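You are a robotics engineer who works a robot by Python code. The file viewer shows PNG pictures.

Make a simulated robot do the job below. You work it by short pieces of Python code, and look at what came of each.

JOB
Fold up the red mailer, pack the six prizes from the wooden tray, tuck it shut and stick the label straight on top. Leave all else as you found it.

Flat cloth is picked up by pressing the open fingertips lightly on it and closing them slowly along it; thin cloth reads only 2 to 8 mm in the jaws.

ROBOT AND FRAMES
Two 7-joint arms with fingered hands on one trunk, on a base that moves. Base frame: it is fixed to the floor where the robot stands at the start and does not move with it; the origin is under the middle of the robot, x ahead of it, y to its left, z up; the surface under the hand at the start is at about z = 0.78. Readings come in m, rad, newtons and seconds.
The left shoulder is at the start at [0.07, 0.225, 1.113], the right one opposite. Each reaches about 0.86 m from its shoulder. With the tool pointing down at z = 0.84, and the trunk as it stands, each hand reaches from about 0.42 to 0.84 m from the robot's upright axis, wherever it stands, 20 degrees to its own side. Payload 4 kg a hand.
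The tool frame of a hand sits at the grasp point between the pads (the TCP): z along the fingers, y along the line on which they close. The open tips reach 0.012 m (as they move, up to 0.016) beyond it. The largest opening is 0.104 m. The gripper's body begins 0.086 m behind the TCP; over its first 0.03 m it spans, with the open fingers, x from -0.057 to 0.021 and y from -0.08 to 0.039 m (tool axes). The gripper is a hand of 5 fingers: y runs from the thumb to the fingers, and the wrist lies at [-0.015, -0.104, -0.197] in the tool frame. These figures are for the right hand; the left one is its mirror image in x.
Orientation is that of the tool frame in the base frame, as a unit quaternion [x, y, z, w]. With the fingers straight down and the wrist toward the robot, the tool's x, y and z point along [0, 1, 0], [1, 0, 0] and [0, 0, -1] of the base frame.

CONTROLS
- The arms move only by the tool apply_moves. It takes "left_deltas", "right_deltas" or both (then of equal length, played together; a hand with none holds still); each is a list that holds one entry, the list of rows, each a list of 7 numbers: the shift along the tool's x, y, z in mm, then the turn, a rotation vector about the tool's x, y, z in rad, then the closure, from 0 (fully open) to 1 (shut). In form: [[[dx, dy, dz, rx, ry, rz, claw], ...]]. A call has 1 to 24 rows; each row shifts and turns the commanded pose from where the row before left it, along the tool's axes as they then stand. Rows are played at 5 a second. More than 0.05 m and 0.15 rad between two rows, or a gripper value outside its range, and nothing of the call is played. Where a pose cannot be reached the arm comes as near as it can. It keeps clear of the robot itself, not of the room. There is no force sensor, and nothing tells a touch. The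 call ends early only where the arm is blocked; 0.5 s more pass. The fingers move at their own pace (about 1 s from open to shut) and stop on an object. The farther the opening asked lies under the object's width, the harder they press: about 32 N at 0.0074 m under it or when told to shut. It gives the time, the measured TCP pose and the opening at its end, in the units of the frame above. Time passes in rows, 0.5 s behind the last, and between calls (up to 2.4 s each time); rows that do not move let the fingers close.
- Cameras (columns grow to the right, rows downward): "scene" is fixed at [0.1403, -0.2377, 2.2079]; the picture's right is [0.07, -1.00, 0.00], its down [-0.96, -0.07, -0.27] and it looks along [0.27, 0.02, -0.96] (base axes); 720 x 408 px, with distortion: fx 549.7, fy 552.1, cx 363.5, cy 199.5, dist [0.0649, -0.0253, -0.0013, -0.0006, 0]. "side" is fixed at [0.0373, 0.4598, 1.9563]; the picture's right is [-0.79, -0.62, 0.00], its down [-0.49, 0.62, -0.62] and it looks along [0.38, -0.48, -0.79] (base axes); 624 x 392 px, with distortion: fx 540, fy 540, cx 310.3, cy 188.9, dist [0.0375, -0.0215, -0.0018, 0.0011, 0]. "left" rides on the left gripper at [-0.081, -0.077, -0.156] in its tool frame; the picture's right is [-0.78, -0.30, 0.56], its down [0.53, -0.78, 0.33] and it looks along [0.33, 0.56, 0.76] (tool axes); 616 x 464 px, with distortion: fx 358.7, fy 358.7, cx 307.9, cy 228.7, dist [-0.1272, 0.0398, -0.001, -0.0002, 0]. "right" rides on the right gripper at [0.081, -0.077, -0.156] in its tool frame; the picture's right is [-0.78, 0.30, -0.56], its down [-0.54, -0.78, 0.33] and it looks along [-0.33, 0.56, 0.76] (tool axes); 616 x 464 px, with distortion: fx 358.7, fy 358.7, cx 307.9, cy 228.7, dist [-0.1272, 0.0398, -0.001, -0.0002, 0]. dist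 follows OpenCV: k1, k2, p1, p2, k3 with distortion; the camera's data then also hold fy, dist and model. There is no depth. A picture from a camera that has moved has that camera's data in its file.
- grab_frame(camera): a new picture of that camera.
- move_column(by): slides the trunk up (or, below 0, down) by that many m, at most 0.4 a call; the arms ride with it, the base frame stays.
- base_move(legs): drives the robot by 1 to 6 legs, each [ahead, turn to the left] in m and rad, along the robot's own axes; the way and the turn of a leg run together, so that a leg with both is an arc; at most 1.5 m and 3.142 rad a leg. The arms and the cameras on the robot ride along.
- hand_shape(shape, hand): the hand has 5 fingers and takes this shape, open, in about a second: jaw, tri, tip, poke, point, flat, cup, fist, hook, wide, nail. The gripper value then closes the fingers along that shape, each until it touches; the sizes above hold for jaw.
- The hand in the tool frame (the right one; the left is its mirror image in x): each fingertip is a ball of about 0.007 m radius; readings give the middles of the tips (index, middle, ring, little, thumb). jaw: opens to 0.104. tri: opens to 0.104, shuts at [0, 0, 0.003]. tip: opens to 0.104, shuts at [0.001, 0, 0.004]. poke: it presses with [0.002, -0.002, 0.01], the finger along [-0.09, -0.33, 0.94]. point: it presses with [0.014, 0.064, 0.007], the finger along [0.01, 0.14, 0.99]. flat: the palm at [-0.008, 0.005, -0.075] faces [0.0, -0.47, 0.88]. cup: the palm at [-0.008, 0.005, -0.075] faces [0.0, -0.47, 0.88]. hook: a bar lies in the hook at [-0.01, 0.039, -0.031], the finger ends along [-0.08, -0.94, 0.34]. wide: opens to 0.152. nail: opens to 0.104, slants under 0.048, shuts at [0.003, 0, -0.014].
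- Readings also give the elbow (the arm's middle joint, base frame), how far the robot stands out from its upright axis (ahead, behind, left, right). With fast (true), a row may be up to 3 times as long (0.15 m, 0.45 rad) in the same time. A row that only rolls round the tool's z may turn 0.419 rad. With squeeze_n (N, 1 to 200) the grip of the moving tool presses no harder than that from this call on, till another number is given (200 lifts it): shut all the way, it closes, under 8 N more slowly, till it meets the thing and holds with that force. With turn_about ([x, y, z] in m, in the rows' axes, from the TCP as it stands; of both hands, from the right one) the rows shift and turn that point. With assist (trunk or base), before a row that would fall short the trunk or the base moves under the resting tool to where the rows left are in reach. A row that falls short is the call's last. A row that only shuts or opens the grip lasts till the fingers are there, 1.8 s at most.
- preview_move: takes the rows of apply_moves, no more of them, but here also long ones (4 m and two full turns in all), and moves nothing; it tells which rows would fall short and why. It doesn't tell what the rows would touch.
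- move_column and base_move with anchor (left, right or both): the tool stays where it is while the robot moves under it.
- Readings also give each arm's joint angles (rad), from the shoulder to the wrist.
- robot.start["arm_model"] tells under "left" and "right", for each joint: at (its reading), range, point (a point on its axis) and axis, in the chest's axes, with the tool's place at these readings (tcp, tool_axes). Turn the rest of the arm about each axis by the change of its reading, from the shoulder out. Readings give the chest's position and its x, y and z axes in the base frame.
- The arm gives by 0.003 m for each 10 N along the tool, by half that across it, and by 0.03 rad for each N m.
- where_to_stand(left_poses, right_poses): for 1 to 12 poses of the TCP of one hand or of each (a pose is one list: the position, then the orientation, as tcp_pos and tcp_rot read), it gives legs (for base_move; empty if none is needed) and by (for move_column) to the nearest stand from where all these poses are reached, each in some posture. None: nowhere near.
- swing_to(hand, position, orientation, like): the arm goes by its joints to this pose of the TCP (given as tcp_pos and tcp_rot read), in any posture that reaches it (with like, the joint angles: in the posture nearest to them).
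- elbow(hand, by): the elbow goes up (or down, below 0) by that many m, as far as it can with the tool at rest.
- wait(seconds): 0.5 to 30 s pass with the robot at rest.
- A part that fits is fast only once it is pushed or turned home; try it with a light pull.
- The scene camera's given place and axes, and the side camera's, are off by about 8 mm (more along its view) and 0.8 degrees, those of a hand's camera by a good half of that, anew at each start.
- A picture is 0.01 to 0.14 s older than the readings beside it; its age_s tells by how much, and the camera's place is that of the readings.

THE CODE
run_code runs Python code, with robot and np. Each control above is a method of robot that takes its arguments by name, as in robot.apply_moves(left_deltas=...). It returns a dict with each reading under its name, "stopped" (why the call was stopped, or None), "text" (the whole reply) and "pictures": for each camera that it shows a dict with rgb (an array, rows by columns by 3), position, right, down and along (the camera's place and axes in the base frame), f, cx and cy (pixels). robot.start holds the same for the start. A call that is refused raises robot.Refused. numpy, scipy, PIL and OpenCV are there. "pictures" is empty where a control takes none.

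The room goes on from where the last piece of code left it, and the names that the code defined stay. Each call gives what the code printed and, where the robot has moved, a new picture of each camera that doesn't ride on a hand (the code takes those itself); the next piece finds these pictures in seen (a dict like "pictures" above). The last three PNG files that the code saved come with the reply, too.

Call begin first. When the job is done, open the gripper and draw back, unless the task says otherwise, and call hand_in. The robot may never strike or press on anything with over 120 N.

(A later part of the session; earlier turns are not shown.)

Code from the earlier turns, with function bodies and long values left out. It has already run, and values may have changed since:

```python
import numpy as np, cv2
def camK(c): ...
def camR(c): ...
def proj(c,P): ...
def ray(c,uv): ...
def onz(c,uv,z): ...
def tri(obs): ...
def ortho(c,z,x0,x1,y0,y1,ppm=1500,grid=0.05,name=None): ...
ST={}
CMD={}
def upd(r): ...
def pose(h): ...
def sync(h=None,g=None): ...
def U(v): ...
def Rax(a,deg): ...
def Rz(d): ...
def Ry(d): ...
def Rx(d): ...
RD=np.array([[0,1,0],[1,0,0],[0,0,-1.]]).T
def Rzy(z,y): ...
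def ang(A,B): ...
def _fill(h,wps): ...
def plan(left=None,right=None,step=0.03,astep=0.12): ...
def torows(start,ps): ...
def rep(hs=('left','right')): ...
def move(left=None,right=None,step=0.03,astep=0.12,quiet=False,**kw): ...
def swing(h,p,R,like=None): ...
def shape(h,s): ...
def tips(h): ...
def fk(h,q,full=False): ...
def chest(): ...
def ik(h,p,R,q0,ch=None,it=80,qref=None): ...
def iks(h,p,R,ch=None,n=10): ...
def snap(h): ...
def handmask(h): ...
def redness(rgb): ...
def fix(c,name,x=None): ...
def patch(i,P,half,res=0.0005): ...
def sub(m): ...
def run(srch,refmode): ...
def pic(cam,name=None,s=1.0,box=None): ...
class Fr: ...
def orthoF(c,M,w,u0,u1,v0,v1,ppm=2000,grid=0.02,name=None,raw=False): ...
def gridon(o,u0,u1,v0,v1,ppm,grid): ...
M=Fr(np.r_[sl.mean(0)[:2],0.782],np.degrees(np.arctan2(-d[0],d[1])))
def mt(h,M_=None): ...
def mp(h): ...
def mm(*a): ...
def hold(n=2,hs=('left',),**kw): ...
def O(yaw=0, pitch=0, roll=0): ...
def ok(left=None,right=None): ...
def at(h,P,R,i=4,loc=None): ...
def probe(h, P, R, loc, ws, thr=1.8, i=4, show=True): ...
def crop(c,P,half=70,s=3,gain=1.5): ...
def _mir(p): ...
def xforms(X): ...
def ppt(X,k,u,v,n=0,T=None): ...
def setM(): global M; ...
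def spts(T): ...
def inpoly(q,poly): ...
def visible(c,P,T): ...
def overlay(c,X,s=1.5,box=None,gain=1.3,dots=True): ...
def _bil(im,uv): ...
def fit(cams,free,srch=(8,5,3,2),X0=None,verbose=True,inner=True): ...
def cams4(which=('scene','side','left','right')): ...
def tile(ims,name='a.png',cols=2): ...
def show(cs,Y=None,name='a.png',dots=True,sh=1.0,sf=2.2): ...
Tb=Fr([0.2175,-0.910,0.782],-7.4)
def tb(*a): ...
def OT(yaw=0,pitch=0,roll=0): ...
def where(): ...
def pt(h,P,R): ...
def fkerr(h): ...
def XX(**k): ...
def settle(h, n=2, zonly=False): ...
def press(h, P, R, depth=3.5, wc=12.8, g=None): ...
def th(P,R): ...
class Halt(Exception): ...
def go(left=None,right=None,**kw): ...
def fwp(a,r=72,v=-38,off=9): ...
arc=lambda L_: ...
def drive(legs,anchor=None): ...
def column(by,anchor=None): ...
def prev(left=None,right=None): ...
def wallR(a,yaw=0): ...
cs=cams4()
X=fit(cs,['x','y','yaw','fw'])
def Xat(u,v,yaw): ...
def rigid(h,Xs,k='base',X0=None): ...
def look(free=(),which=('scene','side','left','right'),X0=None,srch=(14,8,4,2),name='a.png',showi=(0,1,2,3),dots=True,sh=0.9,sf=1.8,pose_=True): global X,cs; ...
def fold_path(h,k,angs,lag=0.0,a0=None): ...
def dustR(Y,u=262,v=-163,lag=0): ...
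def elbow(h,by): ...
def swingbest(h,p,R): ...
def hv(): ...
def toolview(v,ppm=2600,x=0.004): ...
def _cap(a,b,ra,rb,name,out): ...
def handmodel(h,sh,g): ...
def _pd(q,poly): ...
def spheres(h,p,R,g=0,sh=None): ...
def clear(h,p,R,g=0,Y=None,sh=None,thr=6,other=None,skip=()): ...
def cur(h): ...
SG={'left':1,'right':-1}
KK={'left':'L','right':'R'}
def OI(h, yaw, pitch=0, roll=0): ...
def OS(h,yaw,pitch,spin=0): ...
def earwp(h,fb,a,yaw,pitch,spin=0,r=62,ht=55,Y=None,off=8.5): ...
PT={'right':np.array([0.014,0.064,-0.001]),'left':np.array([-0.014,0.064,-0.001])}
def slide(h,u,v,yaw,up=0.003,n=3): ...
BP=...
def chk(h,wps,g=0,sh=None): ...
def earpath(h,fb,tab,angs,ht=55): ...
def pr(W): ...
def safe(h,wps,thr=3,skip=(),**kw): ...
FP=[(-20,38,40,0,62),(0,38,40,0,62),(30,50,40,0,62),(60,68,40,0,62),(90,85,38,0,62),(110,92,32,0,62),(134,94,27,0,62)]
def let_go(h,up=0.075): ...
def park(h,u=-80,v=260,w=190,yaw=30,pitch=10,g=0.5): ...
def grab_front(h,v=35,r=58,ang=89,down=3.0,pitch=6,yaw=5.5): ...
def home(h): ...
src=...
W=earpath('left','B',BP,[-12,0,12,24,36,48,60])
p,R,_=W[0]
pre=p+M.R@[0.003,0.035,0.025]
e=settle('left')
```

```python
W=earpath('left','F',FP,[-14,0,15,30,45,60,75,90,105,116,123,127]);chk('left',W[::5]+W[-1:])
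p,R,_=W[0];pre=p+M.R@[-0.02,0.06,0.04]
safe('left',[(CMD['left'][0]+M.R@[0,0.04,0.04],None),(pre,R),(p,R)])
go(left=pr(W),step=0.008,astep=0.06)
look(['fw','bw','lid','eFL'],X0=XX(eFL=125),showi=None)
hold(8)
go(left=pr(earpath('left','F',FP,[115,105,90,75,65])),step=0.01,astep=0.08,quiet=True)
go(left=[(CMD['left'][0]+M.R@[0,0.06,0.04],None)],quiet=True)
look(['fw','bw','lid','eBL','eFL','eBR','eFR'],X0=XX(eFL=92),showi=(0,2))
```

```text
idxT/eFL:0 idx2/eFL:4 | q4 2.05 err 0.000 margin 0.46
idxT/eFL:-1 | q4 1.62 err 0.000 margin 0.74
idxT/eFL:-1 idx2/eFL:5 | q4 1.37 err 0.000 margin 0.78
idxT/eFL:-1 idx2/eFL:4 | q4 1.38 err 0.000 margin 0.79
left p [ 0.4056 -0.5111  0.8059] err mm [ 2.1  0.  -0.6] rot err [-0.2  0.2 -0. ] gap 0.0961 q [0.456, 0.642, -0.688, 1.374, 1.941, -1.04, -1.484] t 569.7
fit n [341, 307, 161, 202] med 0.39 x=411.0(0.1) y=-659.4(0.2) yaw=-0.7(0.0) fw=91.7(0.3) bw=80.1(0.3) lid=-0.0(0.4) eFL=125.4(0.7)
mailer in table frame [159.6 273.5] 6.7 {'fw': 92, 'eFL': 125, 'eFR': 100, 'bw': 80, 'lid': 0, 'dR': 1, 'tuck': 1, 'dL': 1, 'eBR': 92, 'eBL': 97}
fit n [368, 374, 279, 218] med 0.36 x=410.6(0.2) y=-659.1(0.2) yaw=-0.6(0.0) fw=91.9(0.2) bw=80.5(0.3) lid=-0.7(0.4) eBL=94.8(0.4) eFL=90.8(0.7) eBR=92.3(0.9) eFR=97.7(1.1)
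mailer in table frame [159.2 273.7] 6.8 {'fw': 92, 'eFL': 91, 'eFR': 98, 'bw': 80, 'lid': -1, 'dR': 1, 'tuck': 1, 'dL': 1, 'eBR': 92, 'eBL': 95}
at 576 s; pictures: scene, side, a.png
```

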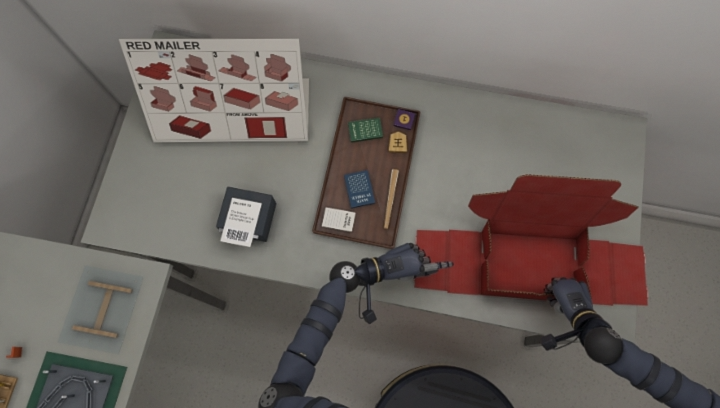

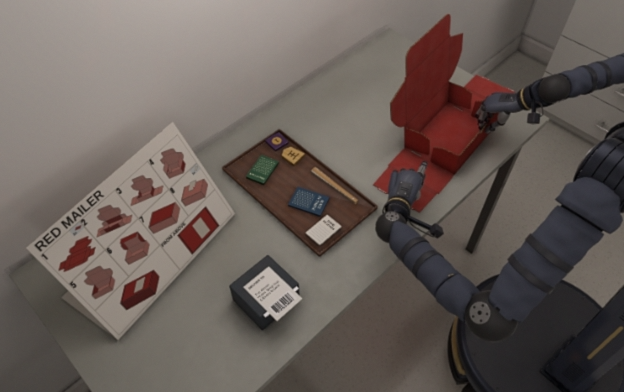

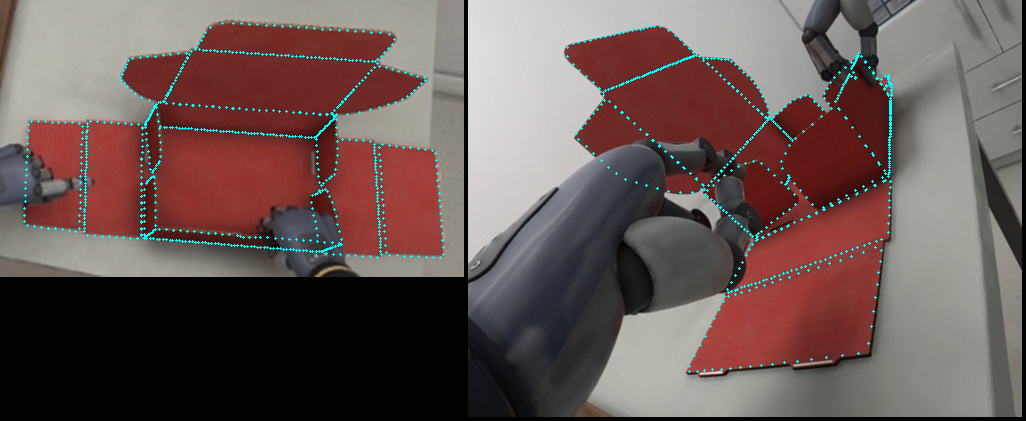

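```python
def bwwp(h,a,v=111,ht=66,yaw=106,pitch=55,spin=45):
    Y=XX(bw=a);P=ppt(Y,'bw',82+ht,SG[h]*v,-8.5);R=OS(h,yaw,pitch,spin);return at(h,P,R,loc=PT[h]),R,Y
W=[bwwp('left',a) for a in(72,80,86,92,96)];chk('left',W)
p,R,_=W[0];pre=p+M.R@[0,0.05,0.0]
print(clear('left',pre,R));
safe('left',[(pre+M.R@[-0.03,0.07,0.04],R),(pre+M.R@[0,0.05,0.02],R),(pre,R),(p,R)],thr=1)
go(left=pr(W),step=0.004)
look(['fw','bw','lid'],X0=XX(bw=92),showi=None)
upd(robot.wait(seconds=30))
look(['fw','bw','lid'],showi=None)
go(left=[(p,R)],step=0.002,quiet=True);go(left=[(pre,R),(pre+M.R@[0,0.05,0.02],R)],quiet=True)
look(['fw','bw','lid'],X0=XX(bw=86),showi=(0,2))
```

```text
wrist/tray:-11 idxT/bw:0 idx2/bw:1 idx2/eBL:2 idxT/eBL:2 idx2/dL:4 idx2/lid:5 | q4 0.56 err 0.000 margin 0.53
wrist/tray:-8 idxT/bw:1 idx2/bw:3 idx2/eBL:3 idxT/eBL:3 idx2/dL:6 | q4 0.68 err 0.000 margin 0.62
wrist/tray:-6 idxT/bw:1 idx2/bw:3 idx2/eBL:4 idxT/eBL:4 | q4 0.75 err 0.000 margin 0.63
wrist/tray:-5 idxT/bw:1 idx2/bw:4 idx2/eBL:4 idxT/eBL:4 | q4 0.80 err 0.000 margin 0.64
wrist/tray:-5 idxT/bw:1 idx2/bw:5 idx2/eBL:5 idxT/eBL:5 | q4 0.84 err 0.000 margin 0.64
palm/tray:-12 wrist/tray:-12
UNSAFE (16, 25, 'palm/tray:0 wrist/tray:0') (20, 25, 'palm/tray:-12 wrist/tray:-12') (24, 25, 'wrist/tray:-11')
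Traceback (most recent call last):
  File "code78", line 7, in <module>
    safe('left',[(pre+M.R@[-0.03,0.07,0.04],R),(pre+M.R@[0,0.05,0.02],R),(pre,R),(p,R)],thr=1)
    ~~~~^^^^^^^^^^^^^^^^^^^^^^^^^^^^^^^^^^^^^^^^^^^^^^^^^^^^^^^^^^^^^^^^^^^^^^^^^^^^^^^^^^^^^^
Halt: clearance
at 576 s; pictures: none, as the robot has not moved
```

```python
W=[bwwp('left',a,110,62,108,46,58) for a in(72,80,86,92,96)];chk('left',W)
p,R,_=W[0];pre=p+M.R@[-0.008,0.05,0.012]
print(clear('left',pre,R));
safe('left',[(pre+M.R@[-0.03,0.07,0.04],R),(pre+M.R@[0,0.05,0.02],R),(pre,R),(p,R)],thr=0)
go(left=pr(W),step=0.004)
look(['fw','bw','lid'],X0=XX(bw=92),showi=None)
upd(robot.wait(seconds=30))
look(['fw','bw','lid'],showi=None)
go(left=[(p,R)],step=0.002,quiet=True);go(left=[(pre,R),(pre+M.R@[0,0.05,0.02],R)],quiet=True)
look(['fw','bw','lid'],X0=XX(bw=86),showi=(0,2))
```

```text
idx2/bw:0 idx2/eBL:0 idx1/dL:1 idx2/dL:1 idxT/bw:1 idxT/eBL:2 idx2/lid:6 | q4 1.06 err 0.000 margin 0.73
idxT/bw:1 idx2/bw:2 idx2/eBL:2 idxT/eBL:3 idx1/dL:4 idx2/dL:4 | q4 1.11 err 0.000 margin 0.73
idxT/bw:1 idx2/bw:3 idx2/eBL:3 idxT/eBL:4 idx1/dL:6 idx2/dL:6 | q4 1.15 err 0.000 margin 0.74
idxT/bw:1 idx2/bw:4 idx2/eBL:4 idxT/eBL:5 | q4 1.19 err 0.000 margin 0.75
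idxT/bw:1 idx2/bw:5 idx2/eBL:5 idxT/eBL:5 | q4 1.21 err 0.000 margin 0.75

left p [ 0.4632 -0.5042  0.8109] err mm [ 1.9  1.4 -1.5] rot err [-0.   0.1  0.4] gap 0.0961 q [0.478, 0.632, -0.709, 1.211, 2.147, -0.801, -0.892] t 581.2
fit n [355, 305, 196, 213] med 0.45 x=410.8(0.2) y=-658.2(0.2) yaw=-0.1(0.1) fw=91.3(0.2) bw=92.1(0.3) lid=-0.8(0.3)
mailer in table frame [159.3 274.6] 7.3 {'fw': 91, 'eFL': 91, 'eFR': 98, 'bw': 92, 'lid': -1, 'dR': 1, 'tuck': 1, 'dL': 1, 'eBR': 92, 'eBL': 95}
fit n [358, 321, 186, 210] med 0.45 x=410.6(0.2) y=-657.5(0.2) yaw=0.6(0.1) fw=91.9(0.3) bw=92.2(0.3) lid=-0.9(0.3)
mailer in table frame [159.  275.2] 8.0 {'fw': 92, 'eFL': 91, 'eFR': 98, 'bw': 92, 'lid': -1, 'dR': 1, 'tuck': 1, 'dL': 1, 'eBR': 92, 'eBL': 95}
fit n [368, 319, 267, 211] med 0.45 x=410.1(0.1) y=-657.6(0.2) yaw=0.6(0.0) fw=92.4(0.2) bw=92.2(0.3) lid=-9.4(0.4)
mailer in table frame [158.4 275.1] 8.0 {'fw': 92, 'eFL': 91, 'eFR': 98, 'bw': 92, 'lid': -9, 'dR': 1, 'tuck': 1, 'dL': 1, 'eBR': 92, 'eBL': 95}
at 615 s; pictures: scene, side, a.png
```

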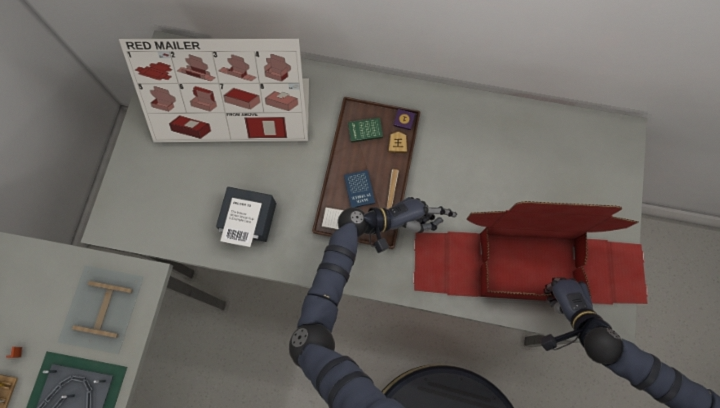

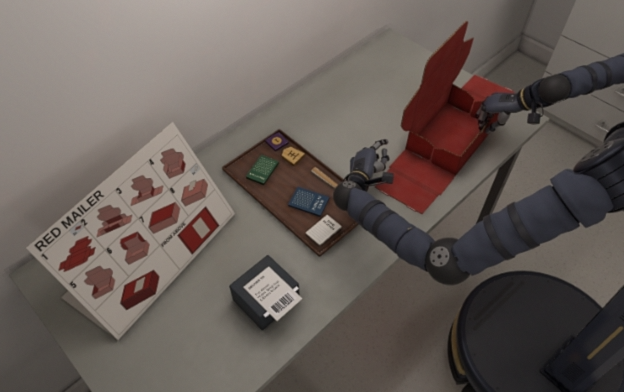

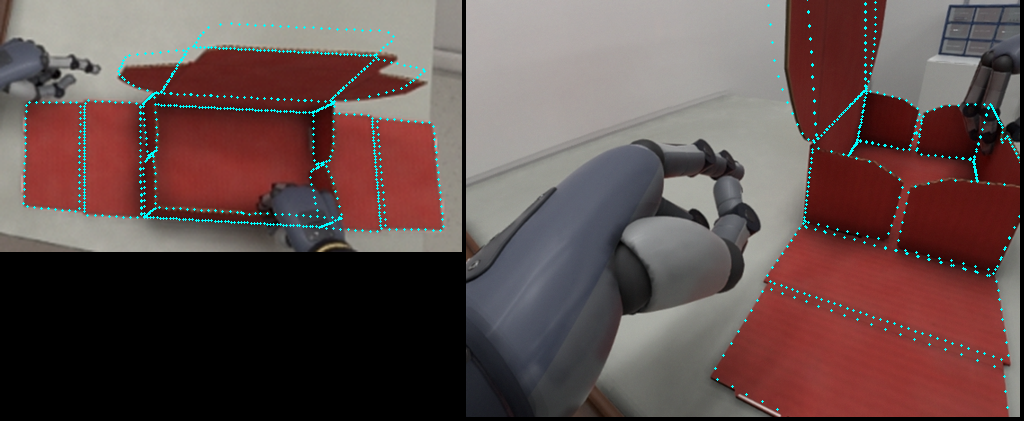

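```python
X['lid']=-1
safe('left',[(CMD['left'][0]+M.R@[-0.04,0.02,0.08],None),(mm(-60,330,190),OI('left',40,25))])
drive([[-0.04,0]],'right')
slide('right',118,285,19)
def sidewp(h,s,t,i,yaw,pitch,spin=0,r=48,u=-60,off=8.5):
    k=KK[h];Y=XX(**{'s'+k:s,'t'+k:t,'i'+k:i});P=ppt(Y,'i'+k,u,SG[h]*(214+r),-off);R=OS(h,yaw,pitch,spin)
    return at(h,P,R,loc=PT[h]),R,Y
for v in(230,262,293): print(v,np.round(Tb.inv(ppt(X,'iL',-77,v))*1000))
W=[sidewp('left',*a) for a in((-3,0,0,25,80,0,55,-63,11),(0,0,0,25,80,0,55,-63),(8,6,5,25,78,0,55,-63),(22,10,8,28,72,0,54,-62),(40,11,9,40,62,0,52,-58),(60,11,9,55,52,0,52,-50),(80,11,9,70,45,0,52,-40),(90,16,14,80,40,0,52,-30),(90,32,28,85,35,0,52,-20))]
chk('left',W)
```

```text
base None [-0.148, -0.5295, -0.186] [-411.  332.  444.] -3.3
fit n [413, 328, 298, 216] med 0.42 x=369.5(0.2) y=-640.5(0.2) yaw=12.8(0.0) fw=90.9(0.3) bw=90.1(0.3) lid=-1.2(0.4)
mailer in table frame [116.1 286.9] 20.2 {'fw': 91, 'eFL': 91, 'eFR': 98, 'bw': 90, 'lid': -1, 'dR': 1, 'tuck': 1, 'dL': 1, 'eBR': 92, 'eBL': 95}
230 [-36. 476.   2.]
262 [-47. 506.   2.]
293 [-57. 535.   2.]
idx2/iL:-1 idxT/iL:-1 | q4 0.87 err 0.000 margin 0.47
idx2/iL:-4 idxT/iL:-4 | q4 0.95 err 0.000 margin 0.53
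idx2/iL:-2 idxT/iL:-2 | q4 1.22 err 0.000 margin 0.66
idxT/iL:-1 idx2/iL:0 | q4 1.55 err 0.000 margin 0.73
idxT/iL:-1 idx2/iL:3 | q4 1.87 err 0.000 margin 0.64
idxT/iL:-1 | q4 2.07 err 0.000 margin 0.44
idxT/iL:0 | q4 2.07 err 0.000 margin 0.44
idxT/iL:0 | q4 1.98 err 0.000 margin 0.53
idxT/iL:0 | q4 1.88 err 0.000 margin 0.63
at 624 s; pictures: scene, side
```

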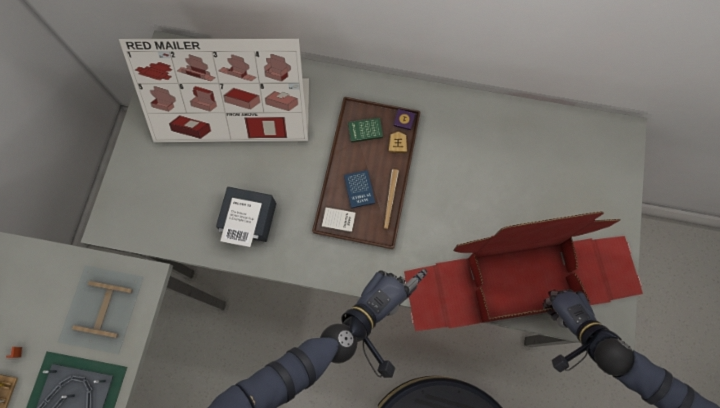

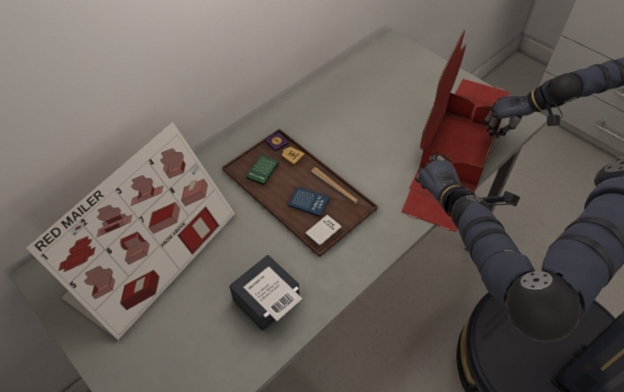

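```python
def lidpush(h,a):
    Y=XX(bw=a);P=ppt(Y,'lid',270,SG[h]*100,8.5);R=OS(h,35,60,0);return at(h,P,R,loc=PT[h]),R,Y
W=[lidpush('left',a) for a in(100,92,86)];chk('left',W)
safe('left',[W[0][:2]])
for a in(85,83,81):
    go(left=[lidpush('left',a)[:2]]*2,step=0.003,quiet=True);go(left=[lidpush('left',95)[:2]],step=0.004,quiet=True)
    look(['fw','bw','lid'],X0=XX(bw=88),showi=None)
    if X['bw']<87.8: break
show(cs[:2])
```

```text
idxT/lid:0 | q4 2.01 err 0.000 margin 0.50
idxT/lid:0 | q4 1.97 err 0.000 margin 0.54
idxT/lid:0 | q4 1.93 err 0.000 margin 0.58
fit n [335, 329, 146, 192] med 0.41 x=369.6(0.2) y=-639.9(0.2) yaw=12.9(0.0) fw=92.7(0.2) bw=83.5(0.3) lid=-0.5(0.4)
mailer in table frame [116.  287.5] 20.3 {'fw': 93, 'eFL': 91, 'eFR': 98, 'bw': 84, 'lid': 0, 'dR': 1, 'tuck': 1, 'dL': 1, 'eBR': 92, 'eBL': 95}
at 632 s; pictures: scene, side, a.png
```

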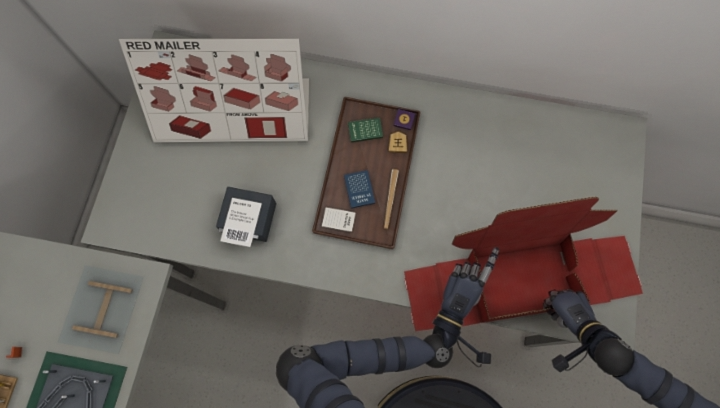

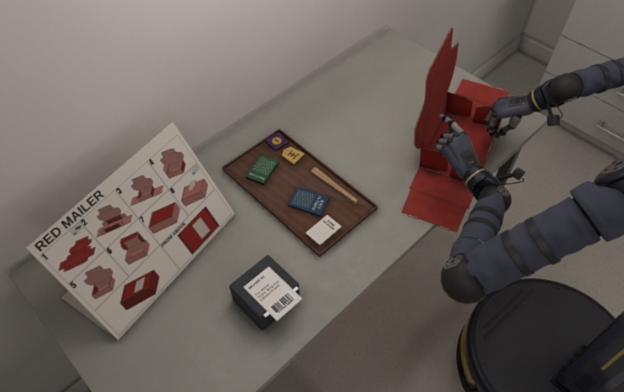

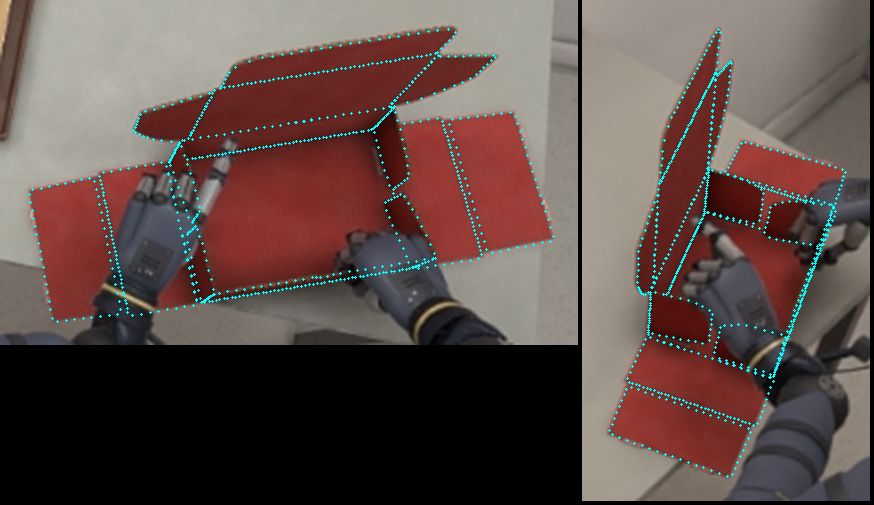

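```python
def set_front(h,ang,r=58):
    d=ppt(XX(fw=ang),'fw',-81.5-r,0)-ppt(X,'fw',-81.5-r,0)
    go(**{h:[(CMD[h][0]+d,None)]*2},step=0.003,quiet=True)
set_front('right',86.5)
safe('left',[(mm(-60,200,190),OI('left',30,50)),(mm(-170,330,110),OI('left',25,65))])
look(['fw','bw','lid'],X0=XX(fw=88),showi=None)
TAB=((-3,0,0,25,70,0,55,-63,14),(0,0,0,25,70,0,55,-63,12),(8,6,5,25,70,0,55,-63,10),(22,10,8,28,68,0,54,-62),(40,11,9,40,62,0,52,-58),(60,11,9,55,52,0,52,-50),(80,11,9,70,45,0,52,-40),(90,16,14,80,40,0,52,-30),(90,32,28,85,35,0,52,-20))
W=[sidewp('left',*a) for a in TAB];p,R,_=W[0]
pre=p-M.R@Rz(-25)@[0.045,0,0]
safe('left',[(pre+[0,0,0.06],R),(pre,R)]);print(clear('left',p,R));go(left=[(p,R)],step=0.01)
print(mt('left')[0]);c=pic('left','b.png')
go(left=pr(W[1:5]),step=0.008,astep=0.06)
look(['fw','bw','sL','tL','iL'],X0=W[4][2],showi=(0,1,2,3))
```

```text
fit n [339, 368, 232, 201] med 0.39 x=366.6(0.2) y=-640.8(0.2) yaw=12.5(0.0) fw=91.8(0.2) bw=84.5(0.3) lid=-1.4(0.4)
mailer in table frame [113.2 286.1] 19.9 {'fw': 92, 'eFL': 91, 'eFR': 98, 'bw': 84, 'lid': -1, 'dR': 1, 'tuck': 1, 'dL': 1, 'eBR': 92, 'eBL': 95}

left p [ 0.2292 -0.3752  0.7035] err mm [-0.3 -0.6  1.9] rot err [0.1 0.1 0.3] gap 0.0 q [0.072, 0.595, -1.536, 1.173, 1.412, 1.714, -0.581] t 639.9
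[-62.8 266.9 -19.4]
left p [ 0.2432 -0.4056  0.8258] err mm [1.7 1.4 1.3] rot err [0.2 0.  0.1] gap 0.096 q [0.215, 1.014, -1.597, 1.883, 1.415, 1.342, -0.805] t 644.2
fit n [350, 422, 176, 208] med 0.45 x=367.2(0.2) y=-642.0(0.2) yaw=12.2(0.1) fw=89.1(0.3) bw=84.4(0.1) sL=51.6(0.3) tL=-4.5(5.6) iL=1.7(5.7)
mailer in table frame [113.9 285. ] 19.6 {'fw': 89, 'eFL': 91, 'eFR': 98, 'bw': 84, 'lid': -1, 'dR': 1, 'tuck': 1, 'dL': 1, 'eBR': 92, 'eBL': 95, 'sL': 52, 'tL': -5, 'iL': 2}
at 644 s; pictures: scene, side, b.png, a.png
```

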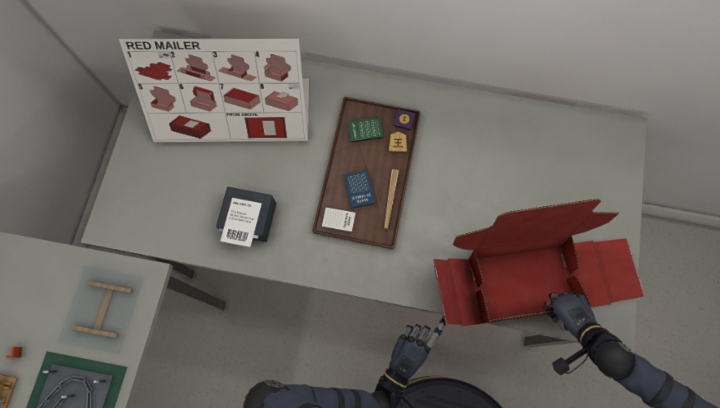

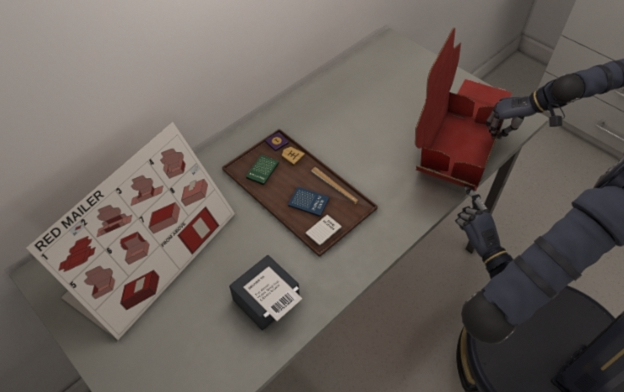

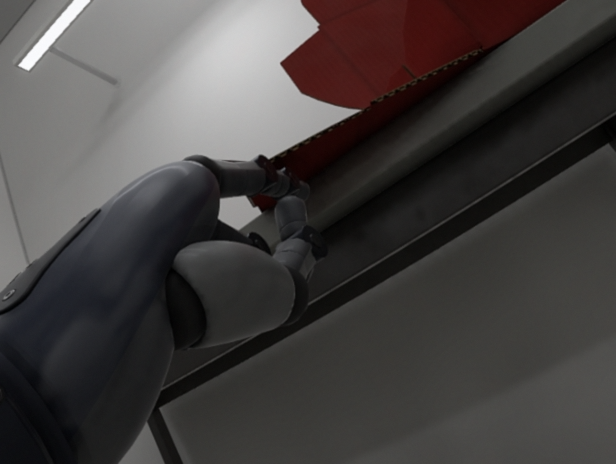

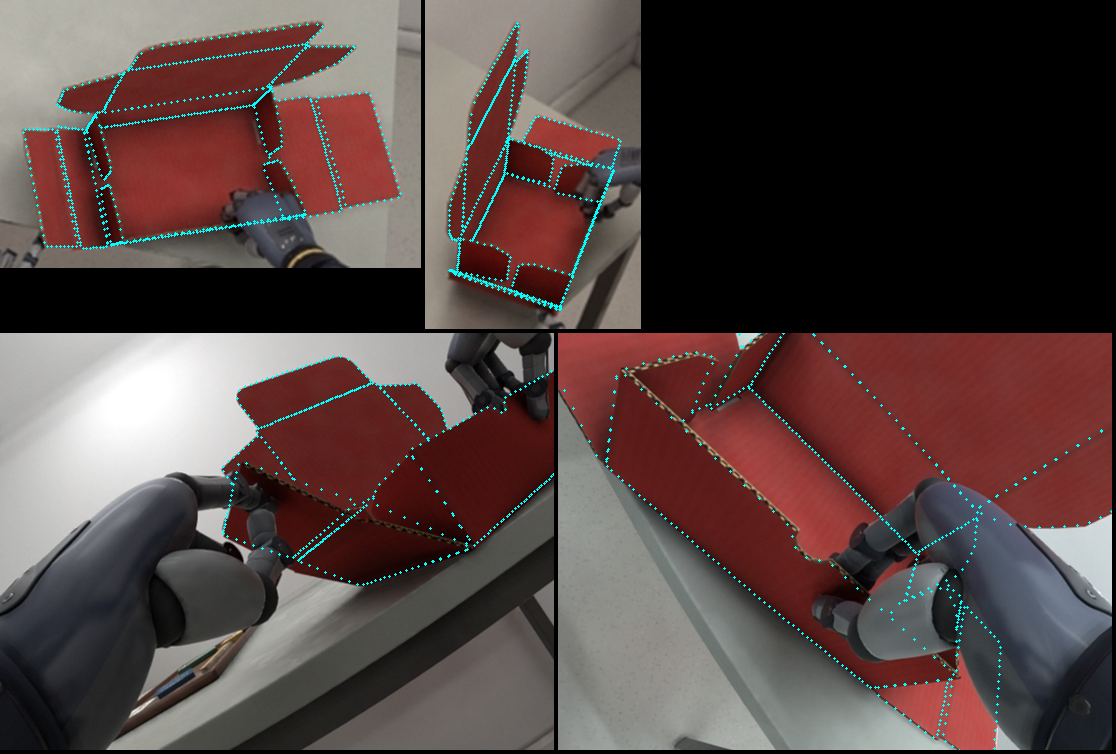

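```python
X.update(tL=0,iL=0)
TAB=((60,0,0,46,58,0,52,-55),(70,0,0,56,52,0,52,-50),(80,0,0,66,47,0,52,-44),(90,0,0,74,43,0,52,-38),(90,10,10,80,40,0,52,-32))
W=[sidewp('left',*a) for a in TAB];chk('left',W)
go(left=pr(W),step=0.008,astep=0.06)
look(['fw','bw','sL','tL','iL'],X0=W[-1][2],showi=(0,1,2,3))
```

```text
idxT/iL:-1 idx2/iL:3 | q4 1.99 err 0.000 margin 0.52
idxT/iL:-1 idx2/iL:5 | q4 2.07 err 0.000 margin 0.44
idxT/iL:-1 | q4 2.08 err 0.000 margin 0.43
idxT/iL:-1 | q4 2.05 err 0.000 margin 0.46
idxT/iL:0 | q4 1.99 err 0.000 margin 0.52
left p [ 0.307  -0.4853  0.8841] err mm [0.9 0.5 3.3] rot err [-0.1  0.1 -0. ] gap 0.0 q [0.899, 1.175, -1.686, 1.995, 0.99, 0.3, -0.017] t 648.5
fit n [287, 284, 196, 225] med 0.40 x=367.4(0.2) y=-641.4(0.2) yaw=12.1(0.1) fw=88.6(0.2) bw=84.5(0.1) sL=97.2(0.4) tL=-40.8(5.8) iL=49.3(6.2)
mailer in table frame [114.1 285.7] 19.5 {'fw': 89, 'eFL': 91, 'eFR': 98, 'bw': 85, 'lid': -1, 'dR': 1, 'tuck': 1, 'dL': 1, 'eBR': 92, 'eBL': 95, 'sL': 97, 'tL': -41, 'iL': 49}
at 648 s; pictures: scene, side, a.png
```

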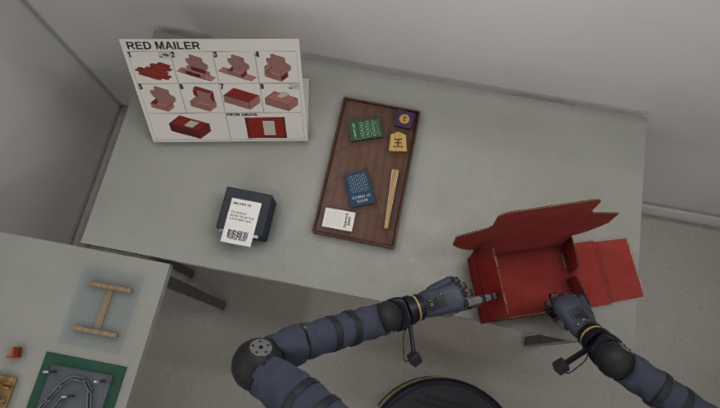

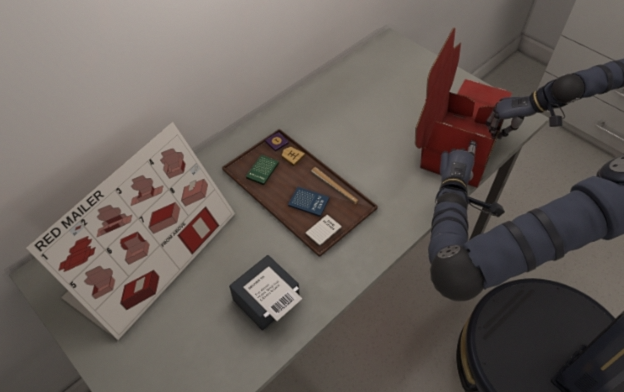

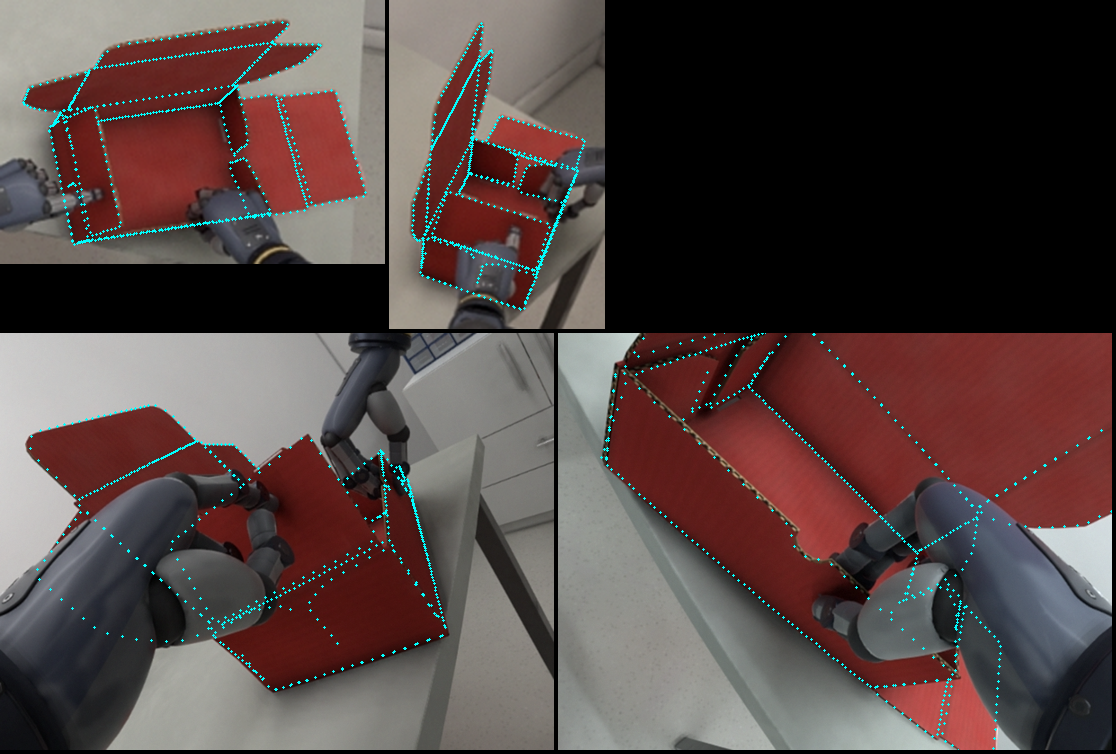

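```python
src=open('lib7.py').read().replace("def xforms(X):\n","def xforms(X):\n    X=dict(X)\n    for k in 'LR':\n        if 'r'+k in X: X['t'+k]=X['i'+k]=X['r'+k]/2\n")
open('lib7.py','w').write(src);exec(src)
for k in('tL','iL'): X.pop(k)
X.update(sL=92,rL=15,rR=0,sR=0)
X=fit(cs,['sL','rL']);
def sidewp(h,s,rr,yaw,pitch,spin=0,r=48,u=-60,off=8.5):
    k=KK[h];Y=XX(**{'s'+k:s,'r'+k:rr});P=ppt(Y,'i'+k,u,SG[h]*(214+r),-off);R=OS(h,yaw,pitch,spin)
    return at(h,P,R,loc=PT[h]),R,Y
TAB=((91,30,82,37,0,54,-28),(91,45,84,32,0,56,-24),(91,60,86,26,0,57,-20),(91,75,88,19,0,58,-18),(91,90,88,12,0,58,-16))
W=[sidewp('left',*a) for a in TAB];chk('left',W)
go(left=pr(W),step=0.008,astep=0.06)
look(['fw','bw','sL','rL'],X0=W[-1][2],showi=(0,1,2,3))
```

```text
fit n [280, 279, 201, 231] med 0.41 sL=94.5(0.3) rL=10.2(0.9)
idxT/iL:0 | q4 1.98 err 0.000 margin 0.53
idxT/iL:0 | q4 1.97 err 0.000 margin 0.55
idxT/iL:0 | q4 1.94 err 0.000 margin 0.57
idxT/iL:0 | q4 1.91 err 0.000 margin 0.38
idxT/iL:0 | q4 1.90 err 0.000 margin 0.24
left p [ 0.3381 -0.5191  0.8642] err mm [1.  1.2 2.1] rot err [-0.1 -0.   0.1] gap 0.0961 q [1.644, 0.787, -2.318, 1.899, 0.939, -0.047, 0.449] t 651.5
fit n [294, 252, 191, 196] med 0.40 x=366.9(0.2) y=-641.7(0.2) yaw=12.2(0.1) fw=91.5(0.2) bw=84.5(0.1) sL=91.0(0.2) rL=83.4(0.3)
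mailer in table frame [113.6 285.3] 19.6 {'fw': 92, 'eFL': 91, 'eFR': 98, 'bw': 85, 'lid': -1, 'dR': 1, 'tuck': 1, 'dL': 1, 'eBR': 92, 'eBL': 95, 'sL': 91, 'rL': 83, 'rR': 0, 'sR': 0}
at 651 s; pictures: scene, side, a.png
```

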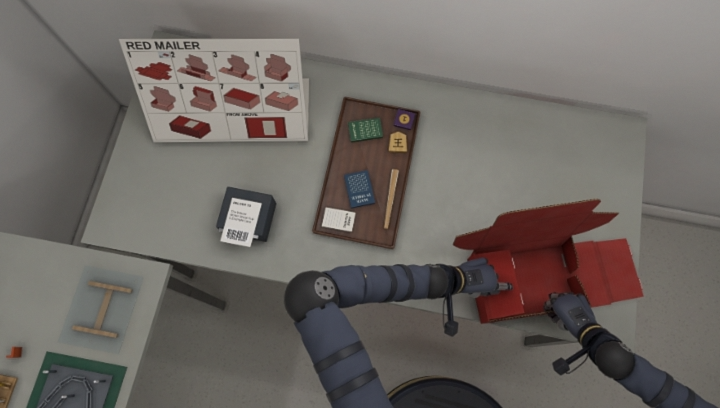

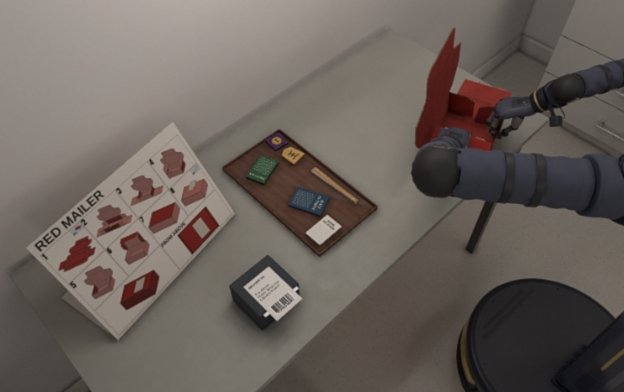

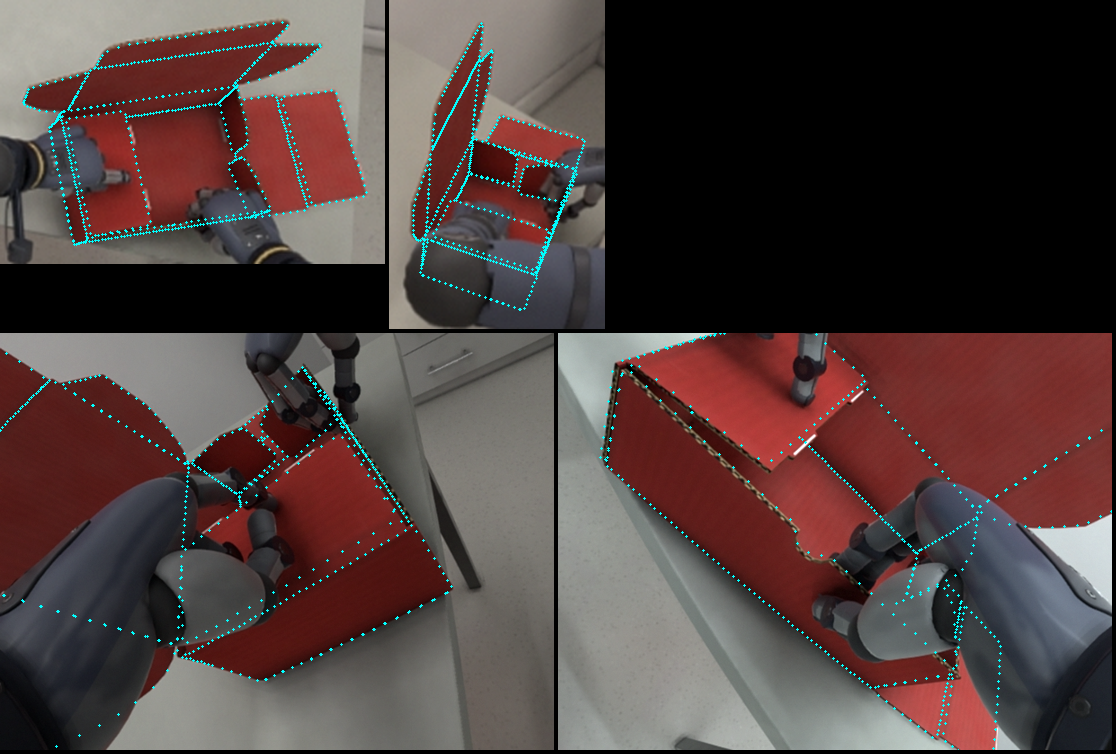

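```python
go(right=[(CMD['right'][0]+M.R@[-0.004,0,-0.002],None)]*2,step=0.002,quiet=True)
look(['fw','bw','sL','rL'],showi=None)
W=[sidewp('left',*a) for a in((91,70,88,19,0,58,-18),(90,45,86,28,0,58,-20),(80,30,84,37,0,58,-24),(65,20,84,45,0,58,-24),(55,10,84,50,0,58,-24))]
go(left=pr(W),step=0.01,astep=0.08,quiet=True)
go(left=[(CMD['left'][0]+M.R@[0,0.05,0.03],None)],quiet=True)
for s_,r_ in((60,40),(70,55),(62,20)): Y=fit(cams4(),['sL','rL'],X0=XX(sL=s_,rL=r_),srch=(20,12,6,3,2))
look(['fw','bw','sL','rL'],X0=Y)
```

```text
fit n [301, 254, 241, 193] med 0.46 x=366.8(0.2) y=-641.8(0.2) yaw=12.2(0.0) fw=87.8(0.3) bw=84.5(0.1) sL=89.8(0.2) rL=84.8(0.3)
mailer in table frame [113.5 285.2] 19.6 {'fw': 88, 'eFL': 91, 'eFR': 98, 'bw': 84, 'lid': -1, 'dR': 1, 'tuck': 1, 'dL': 1, 'eBR': 92, 'eBL': 95, 'sL': 90, 'rL': 85, 'rR': 0, 'sR': 0}
fit n [313, 336, 205, 209] med 0.55 sL=65.1(0.4) rL=50.8(0.9)
fit n [315, 334, 205, 205] med 0.54 sL=65.0(0.4) rL=50.9(0.9)
fit n [255, 385, 195, 207] med 0.55 sL=51.5(0.4) rL=41.6(1.5)
fit n [267, 380, 200, 202] med 0.45 x=367.7(0.2) y=-641.4(0.2) yaw=12.1(0.1) fw=85.0(0.2) bw=84.6(0.1) sL=51.6(0.4) rL=42.0(1.5)
mailer in table frame [114.3 285.7] 19.5 {'fw': 85, 'eFL': 91, 'eFR': 98, 'bw': 85, 'lid': -1, 'dR': 1, 'tuck': 1, 'dL': 1, 'eBR': 92, 'eBL': 95, 'sL': 52, 'rL': 42, 'rR': 0, 'sR': 0}
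at 658 s; pictures: scene, side, a.png
```

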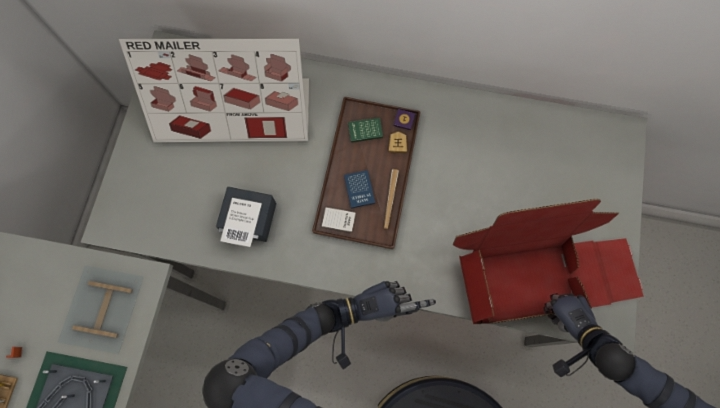

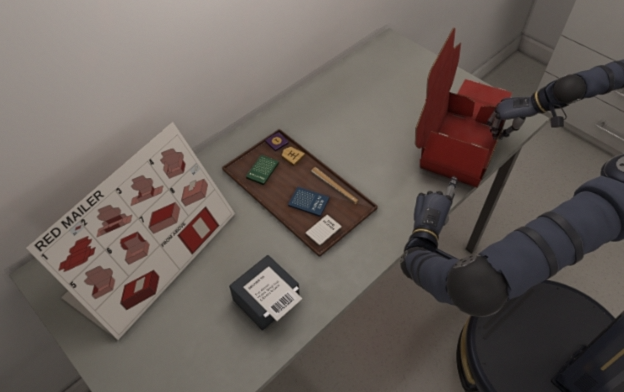

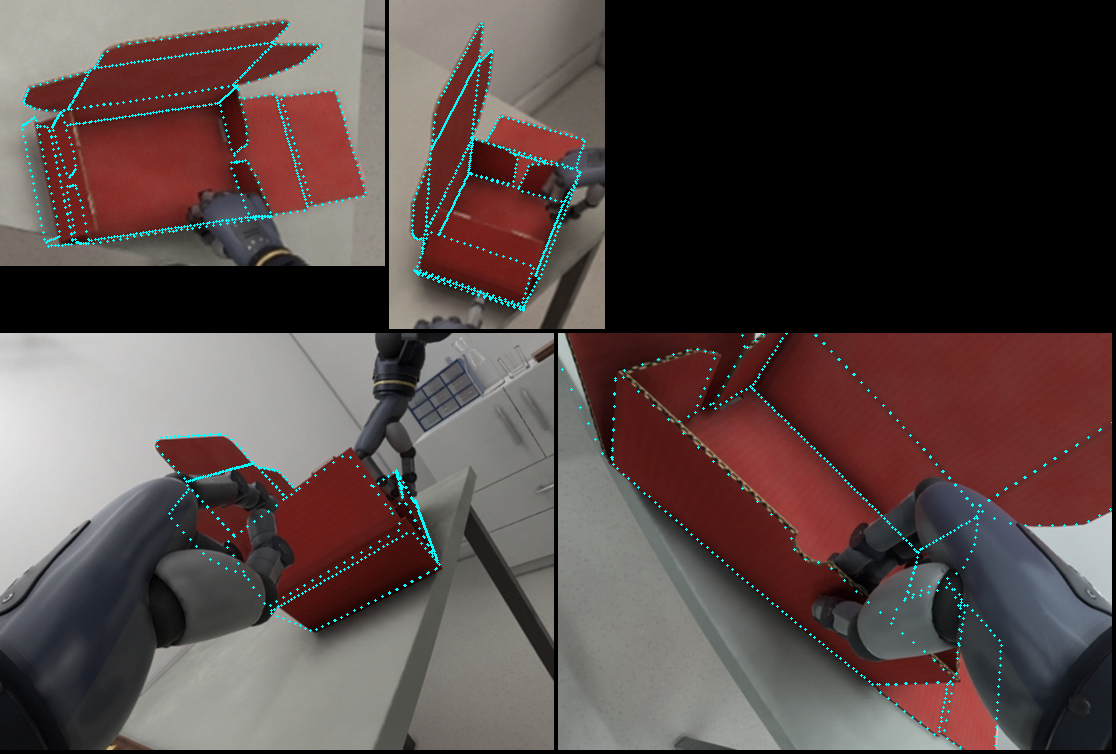

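```python
X.update(sL=65,rL=51)
go(right=[(CMD['right'][0]+M.R@[0.002,0,0],None)]*2,step=0.002,quiet=True)
shape('left','jaw')
src=r'''
def rollwp(h,s,rr,pitch,g=None,r=56,u=-2,off=8.7,sw=135.5):
    k=KK[h];Y=XX(**{'s'+k:s,'r'+k:rr});P=ppt(Y,'i'+k,u,SG[h]*(214+r),-off);R=OI(h,90,pitch)
    if g is None:
        sep=(sw-SG[h]*M.inv(P)[1]*1000)/np.cos(np.radians(pitch));g=float(np.clip((119-sep)/104,0,1))
    loc=np.array([SG[h]*0.011,0.059-0.052*g,0.004])
    return P-R@loc,R,g,Y
def rolltab(h,s0,r0):
    W=[rollwp(h,*a) for a in((s0-6,r0-6,42,.3),(s0,r0,40,.3),((s0+90)/2,r0+4,32,.3),(90,r0+12,22,.3),(90,78,12,.3),(90,90,5,.3),(90,100,2,.37))]
    W+=[rollwp(h,90,a,p) for a,p in((110,0),(122,0),(132,0),(140,1),(148,2),(155,3),(162,4),(168,5),(174,6),(180,6))]
    return W
'''
open('lib17.py','w').write(src);exec(src)
W=rolltab('left',65,51);q=ST['left_joint angles']
for p,R,g,Y in W:
    q,e,m,_=ik('left',p,R,q);print(Y['sL'],Y['rL'],round(g,2),clear('left',p,R,g,Y,other=cur('right'),thr=3),'|',round(e,3),round(m,2))
```

```text
left jaw [[-0.0072, 0.0586, 0.0033], [0.011, 0.0554, 0.0039], [0.0275, 0.0484, 0.0013], [0.043, 0.0454, -0.0132], [-0.0005, -0.0563, 0.0036]] 0.0946
59 45 0.3 midT/iL:0 idxT/iL:2 | 0.0 0.67
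65 51 0.3 midT/iL:0 idxT/iL:2 | 0.0 0.64
77.5 55 0.3 midT/iL:0 idxT/iL:1 | 0.0 0.59
90 63 0.3 midT/iL:0 idxT/iL:1 | 0.0 0.46
90 78 0.3 midT/iL:0 idxT/iL:1 | 0.0 0.17
90 90 0.3 midT/iL:0 idxT/iL:1 | 0.0 0.61
90 100 0.37 midT/iL:0 idxT/iL:1 | 0.0 0.63
90 110 0.47 midT/iL:0 thbT/sL:0 idxT/iL:1 thbT/tL:1 | 0.0 0.66
90 122 0.5 midT/iL:0 thbT/sL:0 idxT/iL:1 | 0.0 0.68
90 132 0.54 midT/iL:0 thbT/sL:0 idxT/iL:1 | 0.0 0.69
90 140 0.58 midT/iL:0 thbT/sL:0 idxT/iL:1 | 0.0 0.7
90 148 0.64 midT/iL:0 thbT/sL:0 idxT/iL:1 | 0.0 0.71
90 155 0.69 idxT/iL:0 midT/iL:0 thbT/sL:0 rngT/iL:3 | 0.0 0.71
90 162 0.74 idxT/iL:0 midT/iL:0 thbT/sL:0 rngT/iL:2 | 0.0 0.71
90 168 0.8 idxT/iL:0 midT/iL:0 thbT/sL:0 rngT/iL:2 | 0.0 0.71
90 174 0.85 idxT/iL:0 midT/iL:0 thbT/sL:0 lit1/eBL:1 lit2/eBL:1 rngT/iL:1 lit1/iL:2 | 0.0 0.71
90 180 0.91 lit1/eBL:-4 lit2/eBL:-4 lit1/iL:-2 lit1/tL:-2 lit2/iL:-2 litT/eBL:-2 rngT/eBL:-2 | 0.0 0.71
at 659 s; pictures: scene, side
```

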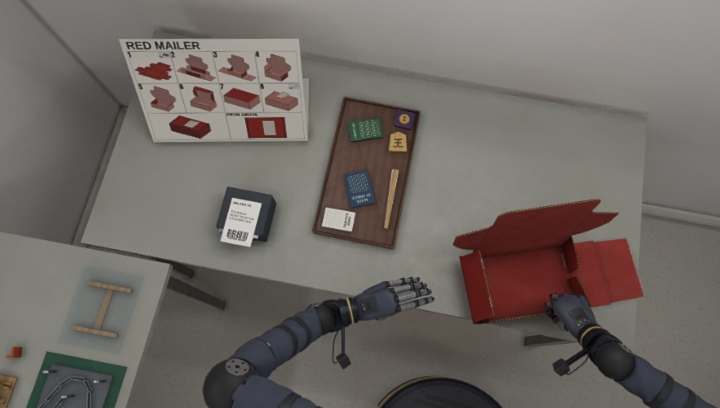

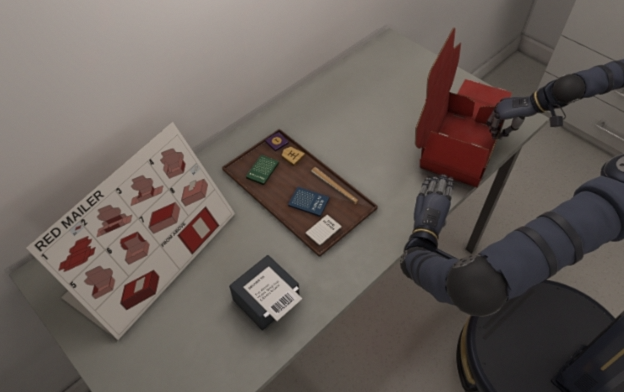

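```python
src=open('lib17.py').read().replace("(140,1),(148,2),(155,3),(162,4),(168,5),(174,6),(180,6)","(140,0),(148,0),(155,0),(162,0),(168,0),(174,0),(180,0)").replace("(110,0),(122,0),(132,0)","(110,0),(123,0),(133,0)")
open('lib17.py','w').write(src);exec(src)
W=rolltab('left',65,51);p,R,g,_=W[0]
safe('left',[(p+M.R@[0,0.035,0.02],R,g)]);e=settle('left');print(e)
def rows(W,e=0): return [(w[0]-e,w[1],w[2]) for w in W]
go(left=rows(W[:6],e),step=0.008,astep=0.06)
look(['fw','bw','sL','rL'],X0=W[5][3],showi=None)
go(left=rows(W[6:10],e),step=0.02,astep=0.06);print(mt('left'))
look(['fw','bw','sL','rL'],X0=W[9][3])
```

```text
[0.0031 0.0032 0.0005]
left p [ 0.3302 -0.5393  0.8785] err mm [1.2 1.3 1.1] rot err [-0.1  0.3 -0.2] gap 0.0759 q [1.85, 0.567, -2.503, 1.911, 0.733, -0.047, 0.871] t 668.1
fit n [296, 223, 151, 172] med 0.43 x=367.7(0.2) y=-641.6(0.2) yaw=12.1(0.1) fw=90.4(0.3) bw=84.6(0.1) sL=90.8(0.2) rL=85.8(0.4)
mailer in table frame [114.4 285.5] 19.5 {'fw': 90, 'eFL': 91, 'eFR': 98, 'bw': 85, 'lid': -1, 'dR': 1, 'tuck': 1, 'dL': 1, 'eBR': 92, 'eBL': 95, 'sL': 91, 'rL': 86, 'rR': 0, 'sR': 0}
left p [ 0.3306 -0.5445  0.8425] err mm [0.5 1.2 4. ] rot err [ 0.1  0.2 -0.1] gap 0.0519 q [1.792, 0.447, -2.529, 1.824, 0.764, -0.075, 0.894] t 669.4
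[[-22.1  70.9  56.7]
 [ -5.1  70.4  57.2]
 [ 10.9  73.1  60.6]
 [ 26.9  70.8  72.2]
 [-16.2 137.6  58.4]]
fit n [274, 171, 201, 167] med 0.36 x=368.1(0.2) y=-642.2(0.3) yaw=12.2(0.1) fw=87.8(0.2) bw=87.3(0.1) sL=87.7(0.3) rL=125.9(0.5)
mailer in table frame [114.8 284.9] 19.6 {'fw': 88, 'eFL': 91, 'eFR': 98, 'bw': 87, 'lid': -1, 'dR': 1, 'tuck': 1, 'dL': 1, 'eBR': 92, 'eBL': 95, 'sL': 88, 'rL': 126, 'rR': 0, 'sR': 0}
at 669 s; pictures: scene, side, a.png
```

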